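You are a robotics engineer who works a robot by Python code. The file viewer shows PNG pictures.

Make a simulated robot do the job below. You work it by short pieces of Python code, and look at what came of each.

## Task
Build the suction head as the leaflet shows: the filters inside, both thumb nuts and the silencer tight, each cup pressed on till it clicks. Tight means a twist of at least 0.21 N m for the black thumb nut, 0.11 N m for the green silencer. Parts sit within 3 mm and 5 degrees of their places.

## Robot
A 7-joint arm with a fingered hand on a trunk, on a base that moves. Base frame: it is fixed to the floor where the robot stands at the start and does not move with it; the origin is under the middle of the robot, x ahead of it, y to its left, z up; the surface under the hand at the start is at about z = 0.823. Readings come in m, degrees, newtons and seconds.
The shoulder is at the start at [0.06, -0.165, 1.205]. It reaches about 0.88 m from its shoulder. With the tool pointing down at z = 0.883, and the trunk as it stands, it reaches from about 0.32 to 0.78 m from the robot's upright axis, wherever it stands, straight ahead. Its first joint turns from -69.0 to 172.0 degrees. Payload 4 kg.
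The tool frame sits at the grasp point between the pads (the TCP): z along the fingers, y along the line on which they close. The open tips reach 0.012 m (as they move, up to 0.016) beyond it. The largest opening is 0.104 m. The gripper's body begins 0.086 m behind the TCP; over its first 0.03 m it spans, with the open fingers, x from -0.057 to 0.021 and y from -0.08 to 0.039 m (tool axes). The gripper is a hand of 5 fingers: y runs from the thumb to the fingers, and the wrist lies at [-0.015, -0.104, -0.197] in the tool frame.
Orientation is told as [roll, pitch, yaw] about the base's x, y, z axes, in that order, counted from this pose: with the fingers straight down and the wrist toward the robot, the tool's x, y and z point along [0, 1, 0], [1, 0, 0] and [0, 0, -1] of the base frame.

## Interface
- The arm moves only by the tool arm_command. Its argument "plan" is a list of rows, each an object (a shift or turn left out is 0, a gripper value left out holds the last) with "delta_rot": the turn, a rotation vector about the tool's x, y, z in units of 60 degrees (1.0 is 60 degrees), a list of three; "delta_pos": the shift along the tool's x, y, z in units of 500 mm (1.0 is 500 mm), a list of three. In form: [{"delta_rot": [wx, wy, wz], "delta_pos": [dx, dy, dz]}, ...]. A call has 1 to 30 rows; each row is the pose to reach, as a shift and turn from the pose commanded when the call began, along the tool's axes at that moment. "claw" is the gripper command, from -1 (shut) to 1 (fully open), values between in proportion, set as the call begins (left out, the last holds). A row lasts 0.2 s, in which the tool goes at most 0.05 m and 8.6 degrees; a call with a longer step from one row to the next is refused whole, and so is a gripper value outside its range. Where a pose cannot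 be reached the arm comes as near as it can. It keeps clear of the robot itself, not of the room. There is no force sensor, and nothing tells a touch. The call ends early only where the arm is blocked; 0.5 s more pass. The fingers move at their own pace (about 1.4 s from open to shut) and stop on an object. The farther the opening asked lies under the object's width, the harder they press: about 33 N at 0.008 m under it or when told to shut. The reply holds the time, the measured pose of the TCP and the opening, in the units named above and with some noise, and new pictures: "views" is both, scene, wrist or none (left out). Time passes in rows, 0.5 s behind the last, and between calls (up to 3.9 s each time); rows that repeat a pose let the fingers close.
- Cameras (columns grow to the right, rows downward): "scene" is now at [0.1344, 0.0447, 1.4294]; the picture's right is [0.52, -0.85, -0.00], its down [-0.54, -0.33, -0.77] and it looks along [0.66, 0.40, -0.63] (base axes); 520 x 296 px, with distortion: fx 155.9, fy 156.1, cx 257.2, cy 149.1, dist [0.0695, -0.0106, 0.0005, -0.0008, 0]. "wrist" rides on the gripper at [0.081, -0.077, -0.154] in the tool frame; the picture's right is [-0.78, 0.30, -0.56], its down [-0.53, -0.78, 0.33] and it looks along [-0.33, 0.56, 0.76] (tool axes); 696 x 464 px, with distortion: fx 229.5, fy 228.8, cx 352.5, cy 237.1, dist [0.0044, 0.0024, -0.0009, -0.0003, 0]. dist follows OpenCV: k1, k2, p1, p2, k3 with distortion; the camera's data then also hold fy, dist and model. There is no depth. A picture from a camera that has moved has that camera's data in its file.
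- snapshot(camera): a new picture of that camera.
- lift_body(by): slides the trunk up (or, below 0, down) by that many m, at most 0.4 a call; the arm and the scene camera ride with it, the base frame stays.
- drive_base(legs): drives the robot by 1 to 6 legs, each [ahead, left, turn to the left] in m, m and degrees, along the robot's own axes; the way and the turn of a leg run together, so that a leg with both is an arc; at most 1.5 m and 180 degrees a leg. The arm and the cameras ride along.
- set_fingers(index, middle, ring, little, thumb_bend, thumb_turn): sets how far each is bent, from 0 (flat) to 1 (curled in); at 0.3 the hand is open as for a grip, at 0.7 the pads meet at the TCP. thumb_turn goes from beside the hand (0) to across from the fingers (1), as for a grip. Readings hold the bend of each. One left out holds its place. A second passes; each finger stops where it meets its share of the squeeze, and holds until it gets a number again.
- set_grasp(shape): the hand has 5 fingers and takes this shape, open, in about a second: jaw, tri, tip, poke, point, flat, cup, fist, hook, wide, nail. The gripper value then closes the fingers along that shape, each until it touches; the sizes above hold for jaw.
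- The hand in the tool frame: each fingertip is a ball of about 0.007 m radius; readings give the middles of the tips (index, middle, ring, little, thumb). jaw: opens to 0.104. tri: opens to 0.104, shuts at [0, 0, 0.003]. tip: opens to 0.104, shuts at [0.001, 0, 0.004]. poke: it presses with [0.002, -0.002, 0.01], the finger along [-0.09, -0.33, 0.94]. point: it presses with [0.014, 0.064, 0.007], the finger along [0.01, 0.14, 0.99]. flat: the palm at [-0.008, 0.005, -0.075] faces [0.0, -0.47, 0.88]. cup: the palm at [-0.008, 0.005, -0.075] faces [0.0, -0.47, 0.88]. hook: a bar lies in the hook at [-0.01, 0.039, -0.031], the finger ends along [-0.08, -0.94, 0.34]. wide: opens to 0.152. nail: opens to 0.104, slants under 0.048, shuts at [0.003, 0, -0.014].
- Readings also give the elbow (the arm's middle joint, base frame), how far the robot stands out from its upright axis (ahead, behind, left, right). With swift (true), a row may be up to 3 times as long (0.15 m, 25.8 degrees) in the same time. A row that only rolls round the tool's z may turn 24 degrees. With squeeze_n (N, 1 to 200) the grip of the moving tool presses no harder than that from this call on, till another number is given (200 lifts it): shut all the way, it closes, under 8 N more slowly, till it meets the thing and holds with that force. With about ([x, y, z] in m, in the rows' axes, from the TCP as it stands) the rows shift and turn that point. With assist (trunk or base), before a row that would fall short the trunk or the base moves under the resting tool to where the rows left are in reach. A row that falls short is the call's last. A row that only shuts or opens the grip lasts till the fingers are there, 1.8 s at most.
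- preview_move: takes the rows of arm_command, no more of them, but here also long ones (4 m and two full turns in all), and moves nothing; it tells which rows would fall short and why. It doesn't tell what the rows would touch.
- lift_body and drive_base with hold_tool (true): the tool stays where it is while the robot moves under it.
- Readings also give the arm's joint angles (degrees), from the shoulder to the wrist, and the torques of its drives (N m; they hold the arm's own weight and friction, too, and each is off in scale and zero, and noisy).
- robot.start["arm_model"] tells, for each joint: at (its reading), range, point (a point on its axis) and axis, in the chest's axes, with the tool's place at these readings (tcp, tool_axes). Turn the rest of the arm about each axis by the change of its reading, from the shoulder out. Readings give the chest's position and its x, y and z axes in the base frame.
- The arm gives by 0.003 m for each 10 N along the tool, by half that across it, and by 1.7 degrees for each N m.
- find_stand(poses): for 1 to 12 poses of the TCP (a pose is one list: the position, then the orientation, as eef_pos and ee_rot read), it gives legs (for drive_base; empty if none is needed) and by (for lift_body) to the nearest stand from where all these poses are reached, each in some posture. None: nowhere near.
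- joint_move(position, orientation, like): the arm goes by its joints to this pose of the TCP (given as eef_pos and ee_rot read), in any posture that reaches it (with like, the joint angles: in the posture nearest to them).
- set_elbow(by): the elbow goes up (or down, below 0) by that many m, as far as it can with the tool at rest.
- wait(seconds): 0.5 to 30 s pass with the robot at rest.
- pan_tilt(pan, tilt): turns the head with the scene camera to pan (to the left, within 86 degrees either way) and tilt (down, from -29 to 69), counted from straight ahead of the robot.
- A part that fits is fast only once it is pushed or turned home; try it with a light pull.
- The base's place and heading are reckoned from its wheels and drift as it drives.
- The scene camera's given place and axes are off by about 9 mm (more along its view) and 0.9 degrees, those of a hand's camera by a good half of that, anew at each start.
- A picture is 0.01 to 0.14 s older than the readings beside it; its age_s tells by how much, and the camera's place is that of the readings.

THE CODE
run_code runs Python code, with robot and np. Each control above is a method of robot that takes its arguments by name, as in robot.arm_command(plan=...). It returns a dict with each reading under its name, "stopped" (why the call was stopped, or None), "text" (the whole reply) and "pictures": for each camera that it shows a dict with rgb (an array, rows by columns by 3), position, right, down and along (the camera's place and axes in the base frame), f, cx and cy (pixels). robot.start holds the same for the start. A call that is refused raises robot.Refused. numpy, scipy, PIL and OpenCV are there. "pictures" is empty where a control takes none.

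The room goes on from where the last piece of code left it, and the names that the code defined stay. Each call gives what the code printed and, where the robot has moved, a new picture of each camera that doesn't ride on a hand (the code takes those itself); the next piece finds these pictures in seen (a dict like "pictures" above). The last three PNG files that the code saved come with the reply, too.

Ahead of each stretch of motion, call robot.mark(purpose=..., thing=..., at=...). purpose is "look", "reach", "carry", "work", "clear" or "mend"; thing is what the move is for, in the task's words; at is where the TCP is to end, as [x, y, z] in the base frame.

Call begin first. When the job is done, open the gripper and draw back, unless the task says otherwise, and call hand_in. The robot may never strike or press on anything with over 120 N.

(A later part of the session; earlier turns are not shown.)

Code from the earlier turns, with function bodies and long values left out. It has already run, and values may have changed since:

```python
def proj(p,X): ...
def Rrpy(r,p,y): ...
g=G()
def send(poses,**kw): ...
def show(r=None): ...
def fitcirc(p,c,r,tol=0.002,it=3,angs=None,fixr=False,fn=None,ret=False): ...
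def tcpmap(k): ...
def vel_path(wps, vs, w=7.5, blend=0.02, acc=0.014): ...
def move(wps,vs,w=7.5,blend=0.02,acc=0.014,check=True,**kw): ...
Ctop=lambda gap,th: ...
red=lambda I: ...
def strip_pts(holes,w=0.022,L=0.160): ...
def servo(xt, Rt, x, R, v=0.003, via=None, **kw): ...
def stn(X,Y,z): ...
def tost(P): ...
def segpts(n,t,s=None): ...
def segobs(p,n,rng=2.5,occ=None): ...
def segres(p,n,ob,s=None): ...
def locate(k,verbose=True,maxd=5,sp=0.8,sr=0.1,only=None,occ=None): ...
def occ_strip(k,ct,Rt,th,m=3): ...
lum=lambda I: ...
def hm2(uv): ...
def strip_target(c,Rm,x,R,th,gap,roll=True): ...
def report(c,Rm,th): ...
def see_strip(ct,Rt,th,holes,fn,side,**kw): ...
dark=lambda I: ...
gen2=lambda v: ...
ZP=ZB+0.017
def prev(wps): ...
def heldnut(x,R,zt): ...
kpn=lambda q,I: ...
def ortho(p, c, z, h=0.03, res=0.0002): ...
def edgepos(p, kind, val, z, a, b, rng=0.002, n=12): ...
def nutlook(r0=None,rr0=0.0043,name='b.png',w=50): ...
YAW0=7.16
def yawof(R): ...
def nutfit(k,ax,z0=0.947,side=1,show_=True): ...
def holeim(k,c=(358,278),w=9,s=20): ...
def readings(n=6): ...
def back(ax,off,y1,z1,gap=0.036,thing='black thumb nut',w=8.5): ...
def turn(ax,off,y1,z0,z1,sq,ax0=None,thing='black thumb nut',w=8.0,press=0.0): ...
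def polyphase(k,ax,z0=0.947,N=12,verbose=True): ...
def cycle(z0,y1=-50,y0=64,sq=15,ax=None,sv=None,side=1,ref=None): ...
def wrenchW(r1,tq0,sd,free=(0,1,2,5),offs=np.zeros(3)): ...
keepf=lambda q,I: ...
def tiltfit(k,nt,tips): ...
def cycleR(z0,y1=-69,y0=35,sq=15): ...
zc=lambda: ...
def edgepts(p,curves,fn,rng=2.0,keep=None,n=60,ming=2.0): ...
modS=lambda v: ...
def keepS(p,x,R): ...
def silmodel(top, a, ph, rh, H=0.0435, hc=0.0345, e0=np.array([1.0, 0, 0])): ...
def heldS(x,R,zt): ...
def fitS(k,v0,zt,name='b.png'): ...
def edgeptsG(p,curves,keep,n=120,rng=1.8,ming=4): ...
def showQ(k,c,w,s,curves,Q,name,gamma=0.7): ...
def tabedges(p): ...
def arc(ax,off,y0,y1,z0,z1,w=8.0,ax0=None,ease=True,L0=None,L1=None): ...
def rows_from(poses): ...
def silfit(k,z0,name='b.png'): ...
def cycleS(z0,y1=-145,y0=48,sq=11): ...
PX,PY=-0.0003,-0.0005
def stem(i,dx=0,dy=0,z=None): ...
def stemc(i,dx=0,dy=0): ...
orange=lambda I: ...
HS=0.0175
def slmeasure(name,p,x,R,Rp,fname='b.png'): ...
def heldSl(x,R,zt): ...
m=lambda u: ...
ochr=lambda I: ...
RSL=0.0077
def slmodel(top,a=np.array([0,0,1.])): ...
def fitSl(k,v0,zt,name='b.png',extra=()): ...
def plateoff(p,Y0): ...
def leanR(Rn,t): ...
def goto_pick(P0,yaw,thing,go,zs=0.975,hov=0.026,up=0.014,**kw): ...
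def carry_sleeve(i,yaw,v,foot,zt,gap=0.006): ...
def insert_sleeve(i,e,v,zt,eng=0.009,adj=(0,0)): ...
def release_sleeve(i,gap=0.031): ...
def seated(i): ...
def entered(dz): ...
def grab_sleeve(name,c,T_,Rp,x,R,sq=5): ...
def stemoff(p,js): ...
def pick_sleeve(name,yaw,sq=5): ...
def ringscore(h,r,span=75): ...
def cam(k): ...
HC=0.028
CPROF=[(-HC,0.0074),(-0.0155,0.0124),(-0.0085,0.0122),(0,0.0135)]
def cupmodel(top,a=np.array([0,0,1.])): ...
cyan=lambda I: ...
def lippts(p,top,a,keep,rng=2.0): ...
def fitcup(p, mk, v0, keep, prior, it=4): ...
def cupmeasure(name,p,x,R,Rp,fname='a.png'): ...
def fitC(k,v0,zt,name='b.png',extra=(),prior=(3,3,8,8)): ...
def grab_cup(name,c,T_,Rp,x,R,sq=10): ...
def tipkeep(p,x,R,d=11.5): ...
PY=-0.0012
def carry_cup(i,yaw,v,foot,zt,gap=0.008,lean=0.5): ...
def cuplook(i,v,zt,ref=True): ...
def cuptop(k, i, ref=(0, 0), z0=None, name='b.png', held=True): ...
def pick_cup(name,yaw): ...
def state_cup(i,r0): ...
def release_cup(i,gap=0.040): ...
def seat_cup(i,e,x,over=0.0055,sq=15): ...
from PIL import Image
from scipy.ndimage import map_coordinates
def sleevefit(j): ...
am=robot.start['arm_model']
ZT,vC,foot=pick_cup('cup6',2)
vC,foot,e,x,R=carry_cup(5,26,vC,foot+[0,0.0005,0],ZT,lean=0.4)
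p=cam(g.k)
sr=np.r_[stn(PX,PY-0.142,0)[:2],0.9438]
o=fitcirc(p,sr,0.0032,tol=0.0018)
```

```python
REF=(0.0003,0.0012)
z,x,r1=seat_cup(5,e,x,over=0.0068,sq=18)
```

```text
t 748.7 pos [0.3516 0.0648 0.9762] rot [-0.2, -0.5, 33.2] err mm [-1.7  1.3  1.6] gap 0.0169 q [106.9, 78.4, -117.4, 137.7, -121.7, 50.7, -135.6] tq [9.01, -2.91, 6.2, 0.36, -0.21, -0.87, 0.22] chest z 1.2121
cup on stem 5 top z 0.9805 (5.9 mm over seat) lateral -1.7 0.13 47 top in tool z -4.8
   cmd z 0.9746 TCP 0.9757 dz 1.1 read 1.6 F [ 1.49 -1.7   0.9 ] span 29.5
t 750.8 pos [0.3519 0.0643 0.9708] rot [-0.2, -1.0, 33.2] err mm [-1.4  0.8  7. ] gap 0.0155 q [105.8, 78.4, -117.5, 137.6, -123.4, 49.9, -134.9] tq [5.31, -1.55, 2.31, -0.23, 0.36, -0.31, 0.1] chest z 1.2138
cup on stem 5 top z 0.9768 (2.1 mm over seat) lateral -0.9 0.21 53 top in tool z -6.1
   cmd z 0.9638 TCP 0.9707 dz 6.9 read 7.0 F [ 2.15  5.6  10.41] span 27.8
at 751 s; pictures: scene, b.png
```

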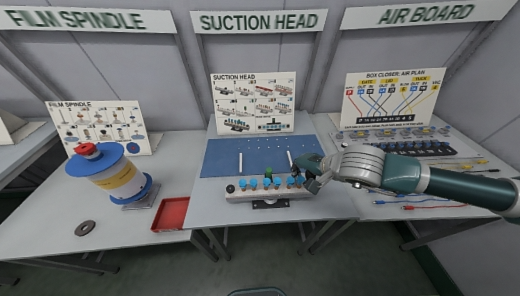

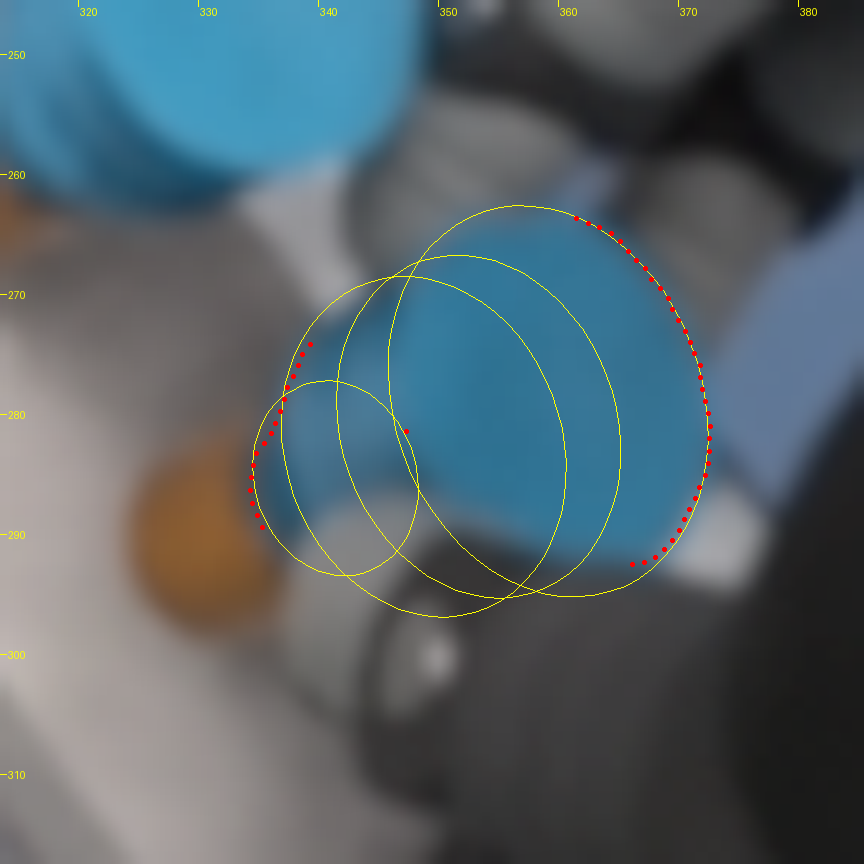

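```python
move([(np.r_[g.x[:2],x[2]+0.0022],g.R)],[0.002],acc=0.002,squeeze_n=15); z,x2=state_cup(5,r1)
```

```text
t 752.2 pos [0.3523 0.0624 0.9717] rot [-0.1, -0.6, 33.2] err mm [-1.  -1.1 -1.2] gap 0.0156 q [106.1, 78.7, -117.2, 137.8, -122.4, 50.4, -135.5] tq [11.36, -1.29, 7.31, -0.34, -0.36, -0.93, -0.01] chest z 1.2127
cup on stem 5 top z 0.9764 (1.7 mm over seat) lateral -0.7 0.2 52 top in tool z -5.0
   cmd z 0.9729 TCP 0.9714 dz -1.4 read -1.2 F [ 1.53  8.29 -7.56] span 29.1
at 752 s; pictures: scene, b.png
```

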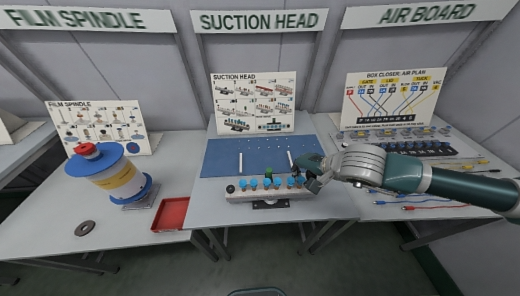

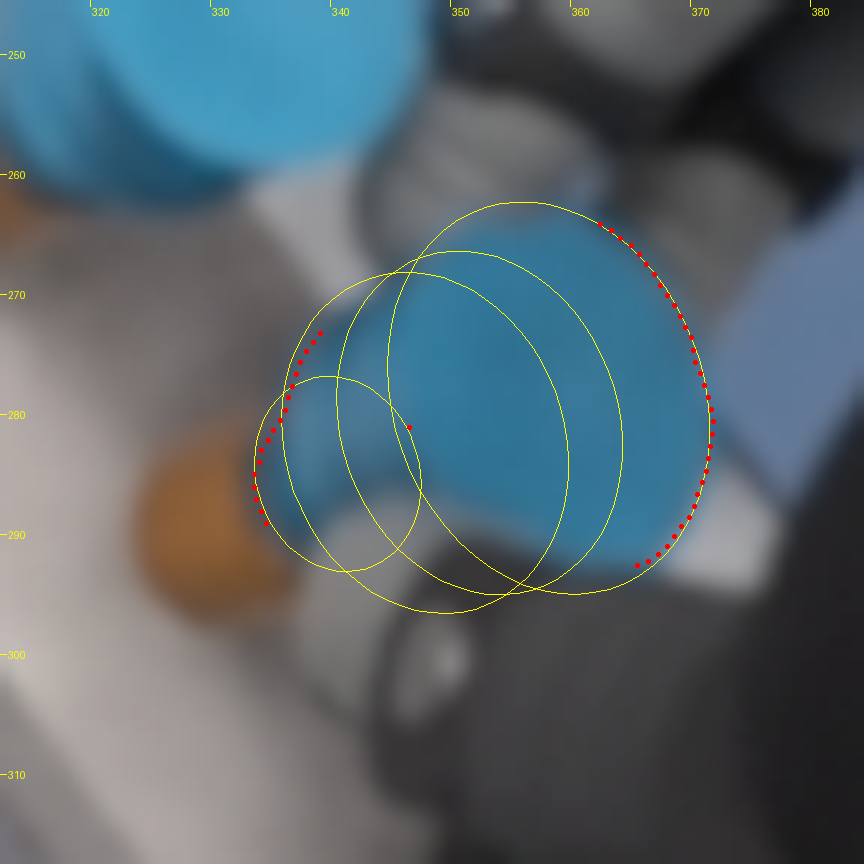

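```python
release_cup(5)
p=cam(g.k); Image.fromarray(p['rgb'][60:380,140:420]).resize((1120,1280),Image.BICUBIC).save('a.png')
u=proj(p,stem(0))[0].astype(int); print(u)
Image.fromarray(p['rgb'][u[1]-40:u[1]+70,u[0]-40:u[0]+70]).resize((1100,1100),Image.BICUBIC).save('b.png')
```

```text
grip t 753.7 gap 0.0403 tips [0.0082, 0.0271, 0.0041] [-0.0091, 0.0275, 0.0039] [0.0004, -0.0287, 0.0027] tq [9.02, -1.42, 6.34, -0.07, -0.19, -0.6, 0.07]
hand rose 2.0 mm
cup on stem 0 top z 0.9761 (1.5 mm over seat) lateral 0.4 0.39 90 top in tool z -2.7
cup on stem 1 top z 0.9764 (1.7 mm over seat) lateral 0.3 0.3 105 top in tool z -3.0
cup on stem 2 top z 0.9765 (1.8 mm over seat) lateral 0.3 0.24 106 top in tool z -3.1
cup on stem 3 top z 0.9768 (2.1 mm over seat) lateral 0.2 0.24 110 top in tool z -3.3
cup on stem 4 top z 0.9768 (2.1 mm over seat) lateral -0.0 0.23 110 top in tool z -3.4
cup on stem 5 top z 0.9766 (1.9 mm over seat) lateral -0.2 0.27 110 top in tool z -3.2
[211 101]
at 754 s; pictures: scene, a.png, b.png
```

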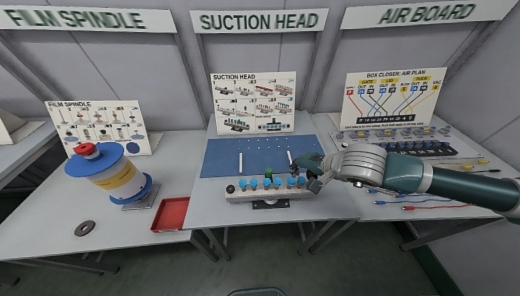

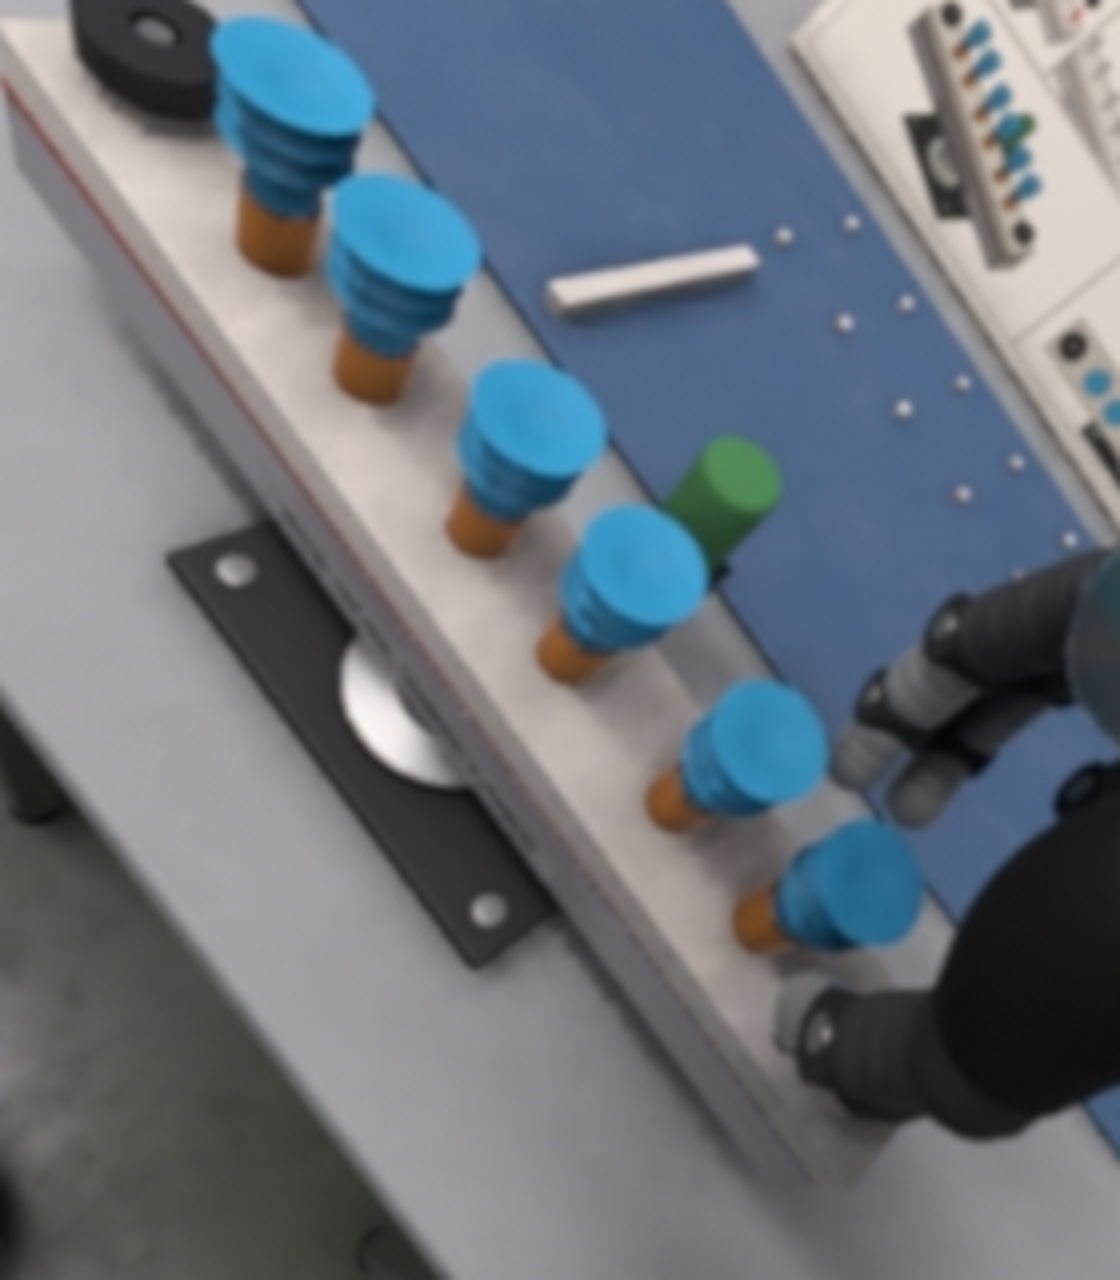

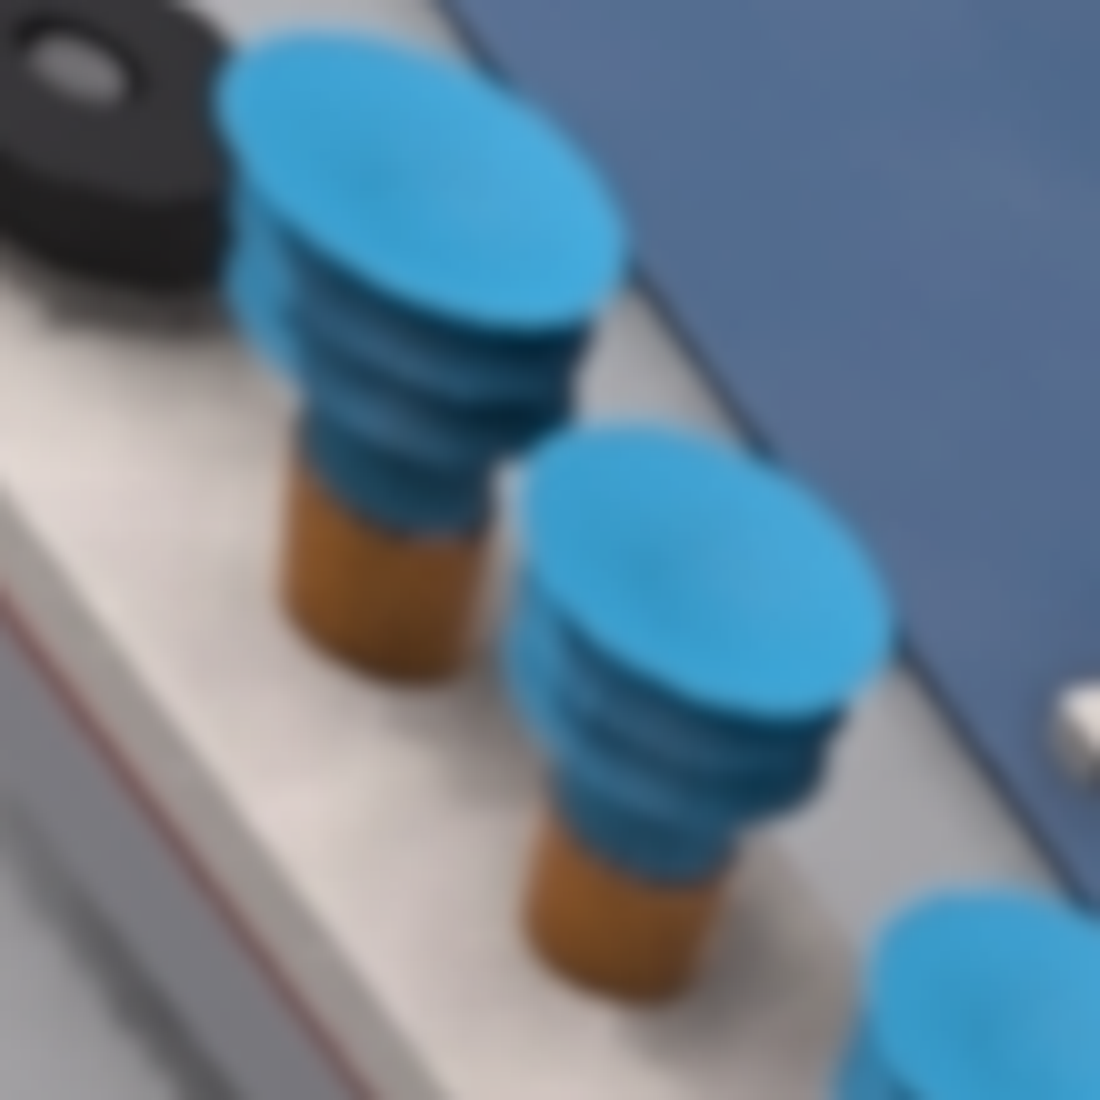

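```python
print(HS,HC,ZP,stem(0))
KN=g.k
L=[]
for n in range(120,int(KN[1:])+1):
    k='W%d'%n
    try: x_,R_=tcpmap(k)
    except Exception as ex: continue
    if x_[0]<0.4 and x_[1]<0.11: L.append(k); print(k,x_.round(4),cam(k)['position'].round(3))
```

```text
0.0175 0.028 0.9291679515373799 [0.3278 0.257  0.9552]
W132 [0.3521 0.0639 0.9898] [0.285 0.16  1.146]
W133 [0.3532 0.0642 0.9757] [0.317 0.189 1.122]
W134 [0.3522 0.0632 0.966 ] [0.316 0.188 1.112]
W135 [0.3519 0.0638 0.9597] [0.315 0.188 1.106]
W136 [0.3524 0.0638 0.9583] [0.316 0.189 1.105]
W139 [0.347  0.1009 0.9774] [0.314 0.221 1.128]
W140 [0.3466 0.0991 0.9641] [0.313 0.219 1.115]
W141 [0.3466 0.0993 0.9643] [0.313 0.219 1.115]
W200 [0.3478 0.0998 0.9855] [0.235 0.119 1.144]
W201 [0.3483 0.1029 0.9743] [0.236 0.123 1.133]
W202 [0.3481 0.1027 0.969 ] [0.235 0.122 1.128]
W203 [0.348  0.1013 0.9699] [0.235 0.121 1.129]
W204 [0.3481 0.1017 0.9714] [0.236 0.121 1.13 ]
W207 [0.3512 0.0647 0.9881] [0.235 0.09  1.144]
W208 [0.3525 0.0649 0.9757] [0.237 0.091 1.132]
W209 [0.3522 0.0651 0.9707] [0.235 0.091 1.126]
W210 [0.3519 0.0644 0.9714] [0.236 0.09  1.127]
W211 [0.3522 0.0645 0.9734] [0.236 0.09  1.129]
at 754 s; pictures: none, as the robot has not moved
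```

```python
print(RSL,CPROF)
from PIL import ImageDraw
def unwrap(k,j,ref,rad=None):
    p=cam(k); I=p['rgb'].astype(float); c=stem(j,dx=ref[0],dy=ref[1]); d=p['position'][:2]-c[:2]; a0=np.arctan2(d[1],d[0]); rad=rad or RSL
    A=a0+np.radians(np.linspace(-75,75,31)); Z=np.arange(0.030,-0.006,-0.0001)
    P=np.array([[c[0]+rad*np.cos(a),c[1]+rad*np.sin(a),ZP+z] for z in Z for a in A]); u=proj(p,P)
    im=np.stack([map_coordinates(I[...,ch],u[:,::-1].T,order=3) for ch in range(3)],-1).reshape(len(Z),len(A),3)
    el=np.degrees(np.arctan2(np.linalg.norm(d),p['position'][2]-ZP-0.018))
    return Z,im,el
ims=[]
for k,j,ref in [(KN,0,(0.0003,0.0007)),(KN,1,(0.0003,0.0008)),(KN,2,(0.0003,0.0009)),('W207',0,(0.0003,0.0007)),('W207',1,(0.0003,0.0008))]:
    Z,im,el=unwrap(k,j,ref); m=im[:,12:19].mean(1); o=m[:,0]-m[:,2]; 
    g1=np.gradient(o); zt=Z[np.argmax(g1*(Z>0.01))]; g2=np.gradient(m[:,2]); zb=Z[np.argmax(g2*(Z<0.008))]
    print(k,j,'view angle %.0f'%el,'blue/orange at %.1f mm, sleeve bottom at %.1f mm'%(zt*1e3,zb*1e3))
    ims.append(Image.fromarray(np.clip(im*1.8,0,255).astype('uint8')).resize((200,1080),Image.BICUBIC))
W=Image.new('RGB',(1100,1080)); [W.paste(a,(60+205*n,0)) for n,a in enumerate(ims)]; dr=ImageDraw.Draw(W)
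for z in range(-5,30,5): y=(0.030-z*1e-3)*1e4*3; dr.line([(30,y),(60,y)],fill='yellow'); dr.text((5,y-5),str(z),fill='yellow')
W.save('a.png')
for n in range(142,190):
    k='W%d'%n
    try: x_,R_=tcpmap(k)
    except Exception as ex: continue
    if x_[0]<0.4: print(k,x_.round(4),cam(k)['position'].round(3))
```

```text
0.0077 [(-0.028, 0.0074), (-0.0155, 0.0124), (-0.0085, 0.0122), (0, 0.0135)]
W211 0 view angle 46 blue/orange at 18.7 mm, sleeve bottom at 0.5 mm
W211 1 view angle 42 blue/orange at 18.8 mm, sleeve bottom at 1.0 mm
W211 2 view angle 36 blue/orange at 19.2 mm, sleeve bottom at 0.9 mm
W207 0 view angle 44 blue/orange at 18.6 mm, sleeve bottom at 0.3 mm
W207 1 view angle 40 blue/orange at 18.7 mm, sleeve bottom at 0.9 mm
W144 [0.3434 0.145  0.9792] [0.3   0.261 1.131]
W145 [0.3433 0.1432 0.9626] [0.3   0.259 1.114]
W146 [0.3446 0.1428 0.9596] [0.302 0.259 1.111]
W149 [0.3379 0.1783 0.9789] [0.293 0.291 1.133]
W150 [0.3372 0.1777 0.9648] [0.291 0.29  1.118]
W151 [0.3376 0.1777 0.964 ] [0.291 0.29  1.118]
W154 [0.3321 0.2227 0.977 ] [0.216 0.257 1.131]
W155 [0.3324 0.2232 0.9671] [0.216 0.257 1.121]
W156 [0.3327 0.2233 0.9666] [0.216 0.257 1.12 ]
W159 [0.3266 0.2561 0.9792] [0.212 0.3   1.132]
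W160 [0.3273 0.2538 0.9644] [0.212 0.297 1.117]
W161 [0.3273 0.2538 0.9643] [0.212 0.297 1.117]
W164 [0.3283 0.2561 0.9842] [0.219 0.281 1.145]
W165 [0.3302 0.2571 0.9773] [0.221 0.282 1.138]
W166 [0.33   0.2562 0.9692] [0.22  0.281 1.129]
W167 [0.3304 0.2568 0.9682] [0.221 0.282 1.128]
W168 [0.3305 0.2561 0.9678] [0.22  0.281 1.128]
W169 [0.3303 0.2557 0.9688] [0.221 0.281 1.129]
W170 [0.3301 0.2555 0.969 ] [0.221 0.28  1.13 ]
W171 [0.3303 0.2559 0.9702] [0.221 0.281 1.131]
W174 [0.3316 0.2217 0.9873] [0.212 0.242 1.141]
W175 [0.3325 0.2236 0.9754] [0.213 0.244 1.129]
W176 [0.3333 0.2241 0.9734] [0.214 0.244 1.127]
W177 [0.3332 0.224  0.9725] [0.214 0.244 1.126]
W178 [0.3331 0.2234 0.9713] [0.213 0.243 1.125]
W179 [0.3332 0.2235 0.9705] [0.213 0.243 1.124]
W180 [0.3332 0.2232 0.9716] [0.214 0.243 1.126]
W181 [0.3326 0.2242 0.9726] [0.213 0.244 1.127]
W184 [0.3389 0.1796 0.9869] [0.225 0.198 1.145]
W185 [0.3389 0.1799 0.9769] [0.225 0.199 1.135]
W186 [0.3397 0.1795 0.9704] [0.225 0.198 1.128]
W187 [0.3394 0.1793 0.9716] [0.226 0.198 1.13 ]
W188 [0.3391 0.1791 0.972 ] [0.226 0.198 1.131]
W189 [0.3384 0.1799 0.9733] [0.225 0.199 1.132]
at 754 s; pictures: a.png
```

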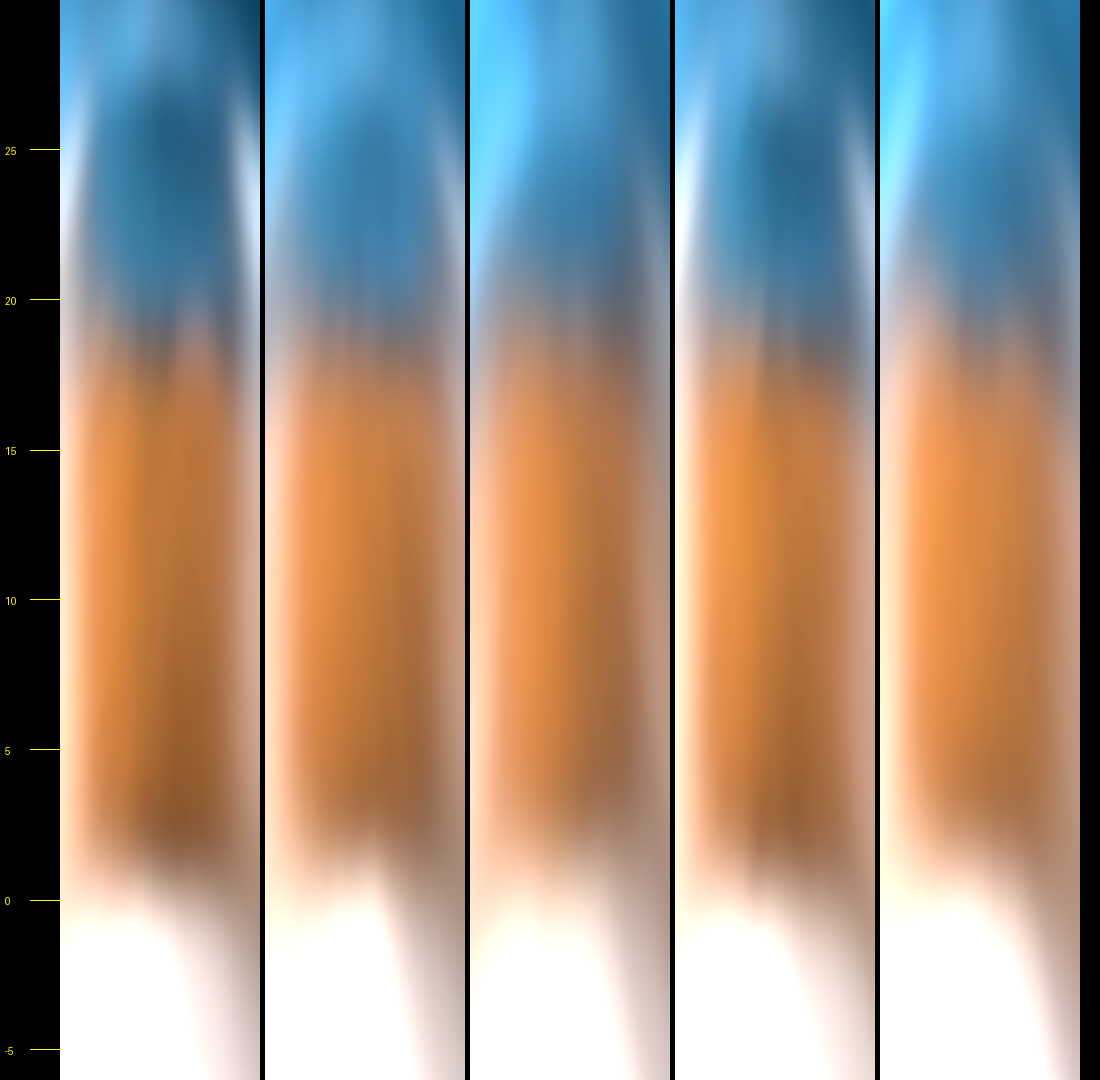

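```python
Rf=Rrpy(0,0,YAW0+10)
T_=np.array([0.36,-0.06,1.09])
wps=[(g.x+[0,0,0.030],g.R),(g.x+[0.002,-0.008,0.065],g.R),(T_,Rf)]
P=vel_path(wps,[0.010,0.022,0.035],7.5,[0.004,0.025],0.014)
print(len(P),robot.preview_move(plan=rows_from(P))['text'])
```

```text
11 every row is in reach
fingertips at the last pose, as now bent (base frame): [[0.382, -0.043, 1.087], [0.388, -0.06, 1.087], [0.36, -0.085, 1.147], [0.362, -0.096, 1.153], [0.332, -0.068, 1.088]]
at 754 s; pictures: scene
```

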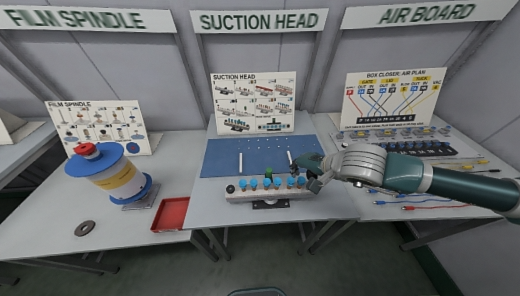

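```python
robot.mark(purpose='clear',thing='suction head',at=T_.tolist())
r=send(P,claw=1); show(r)
s=robot.snapshot(camera='wrist')['pictures']['wrist']; Image.fromarray(s['rgb']).resize((1392,928),Image.BICUBIC).save('a.png')
s=robot.snapshot(camera='scene')['pictures']['scene']; Image.fromarray(s['rgb'][60:230,180:350]).resize((1190,1190),Image.BICUBIC).save('b.png')
s0=robot.start['pictures']['scene']; Image.fromarray(s0['rgb']).resize((1040,592),Image.BICUBIC).save('c.png')
```

```text
t 756.9 pos [ 0.3584 -0.0594  1.0919] rot [-0.4, -0.2, 17.1] err mm [-1.6  0.6  1.9] gap 0.1036 q [119.4, 95.3, -99.9, 131.9, -96.7, 73.5, -151.2] tq [6.14, -5.43, 6.22, -1.72, -0.22, -0.78, 0.12] chest z 1.2084
at 757 s; pictures: scene, a.png, b.png, c.png
```

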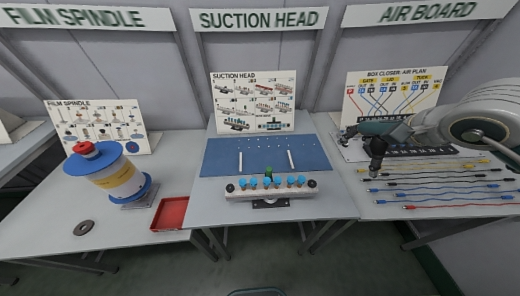

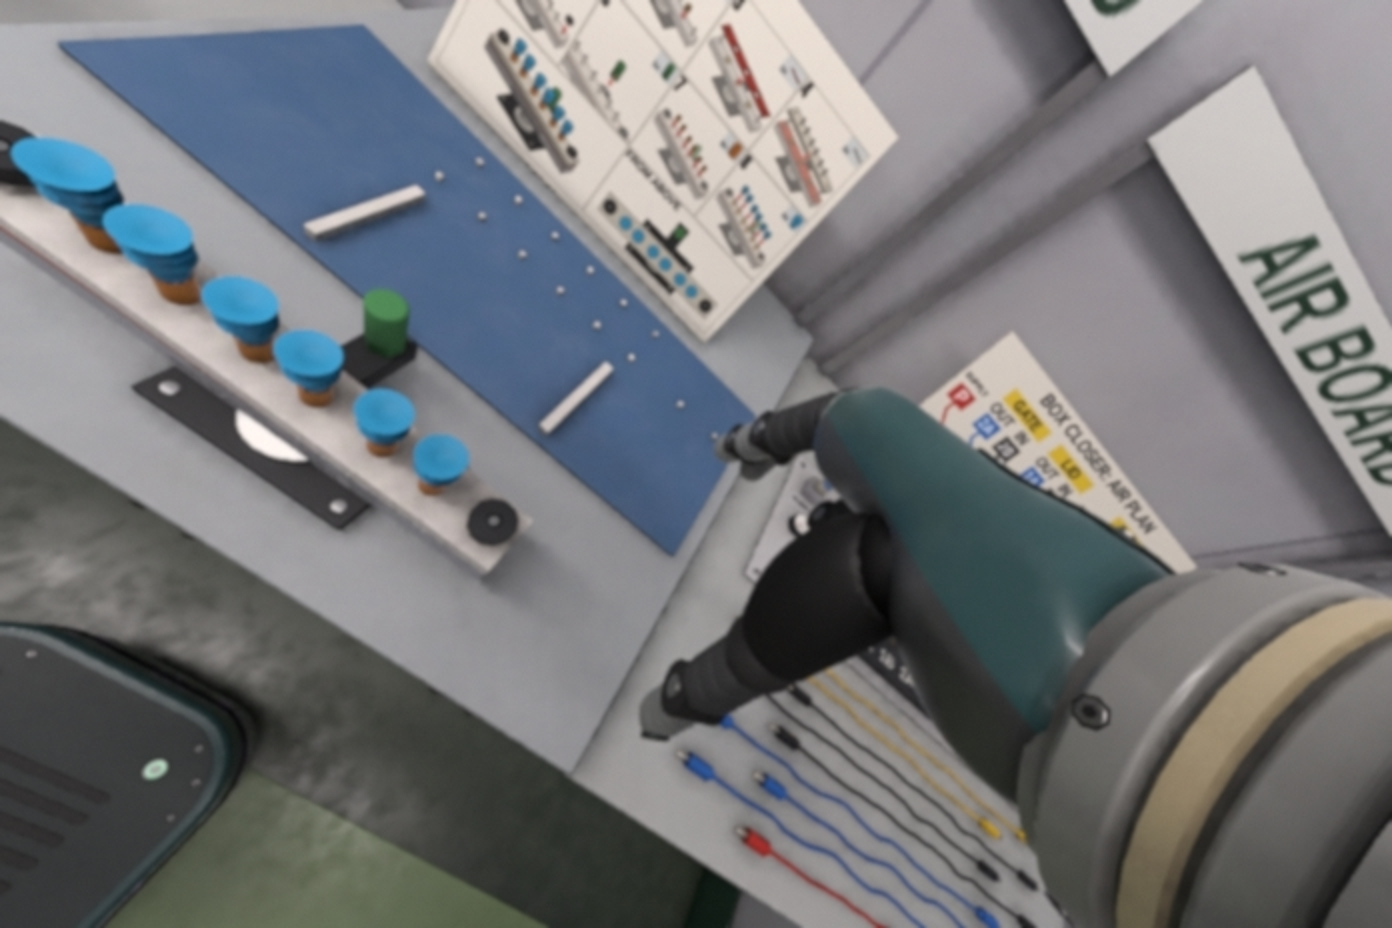

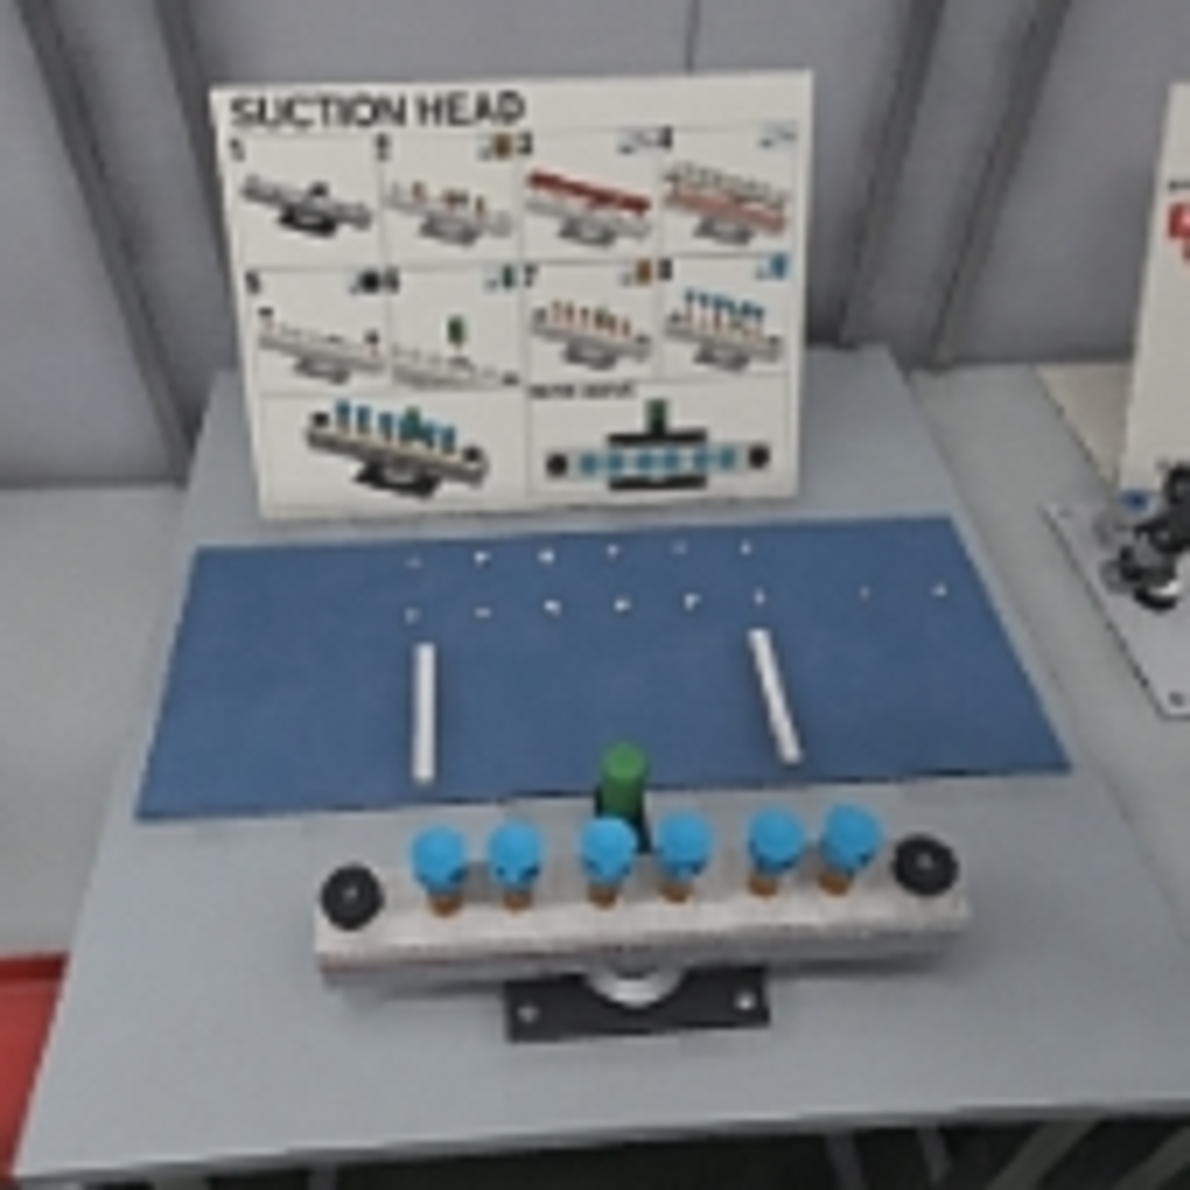

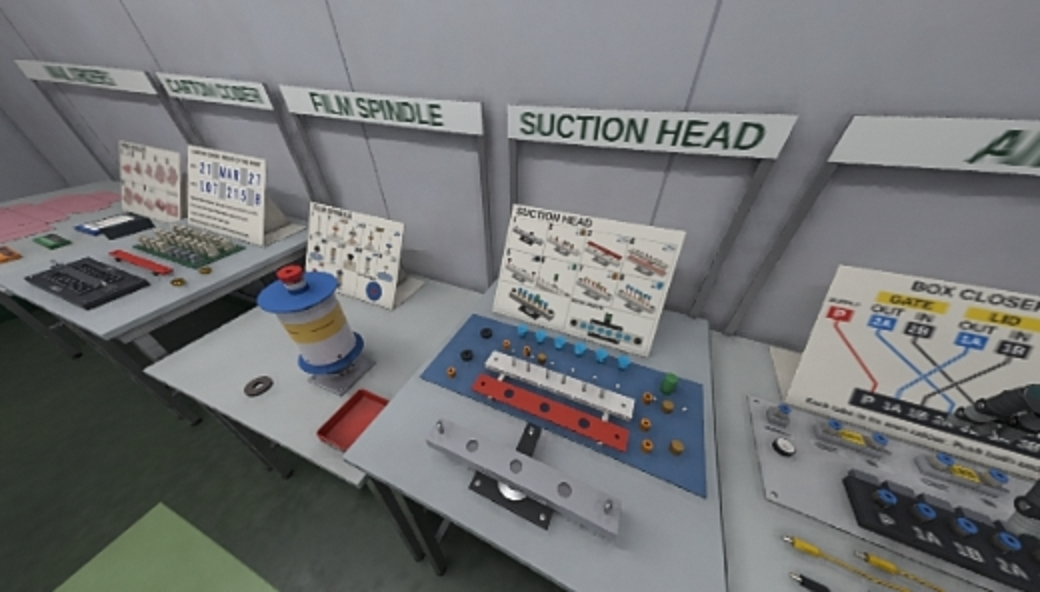

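Request:
hand_in()

```text
Handed in.
```

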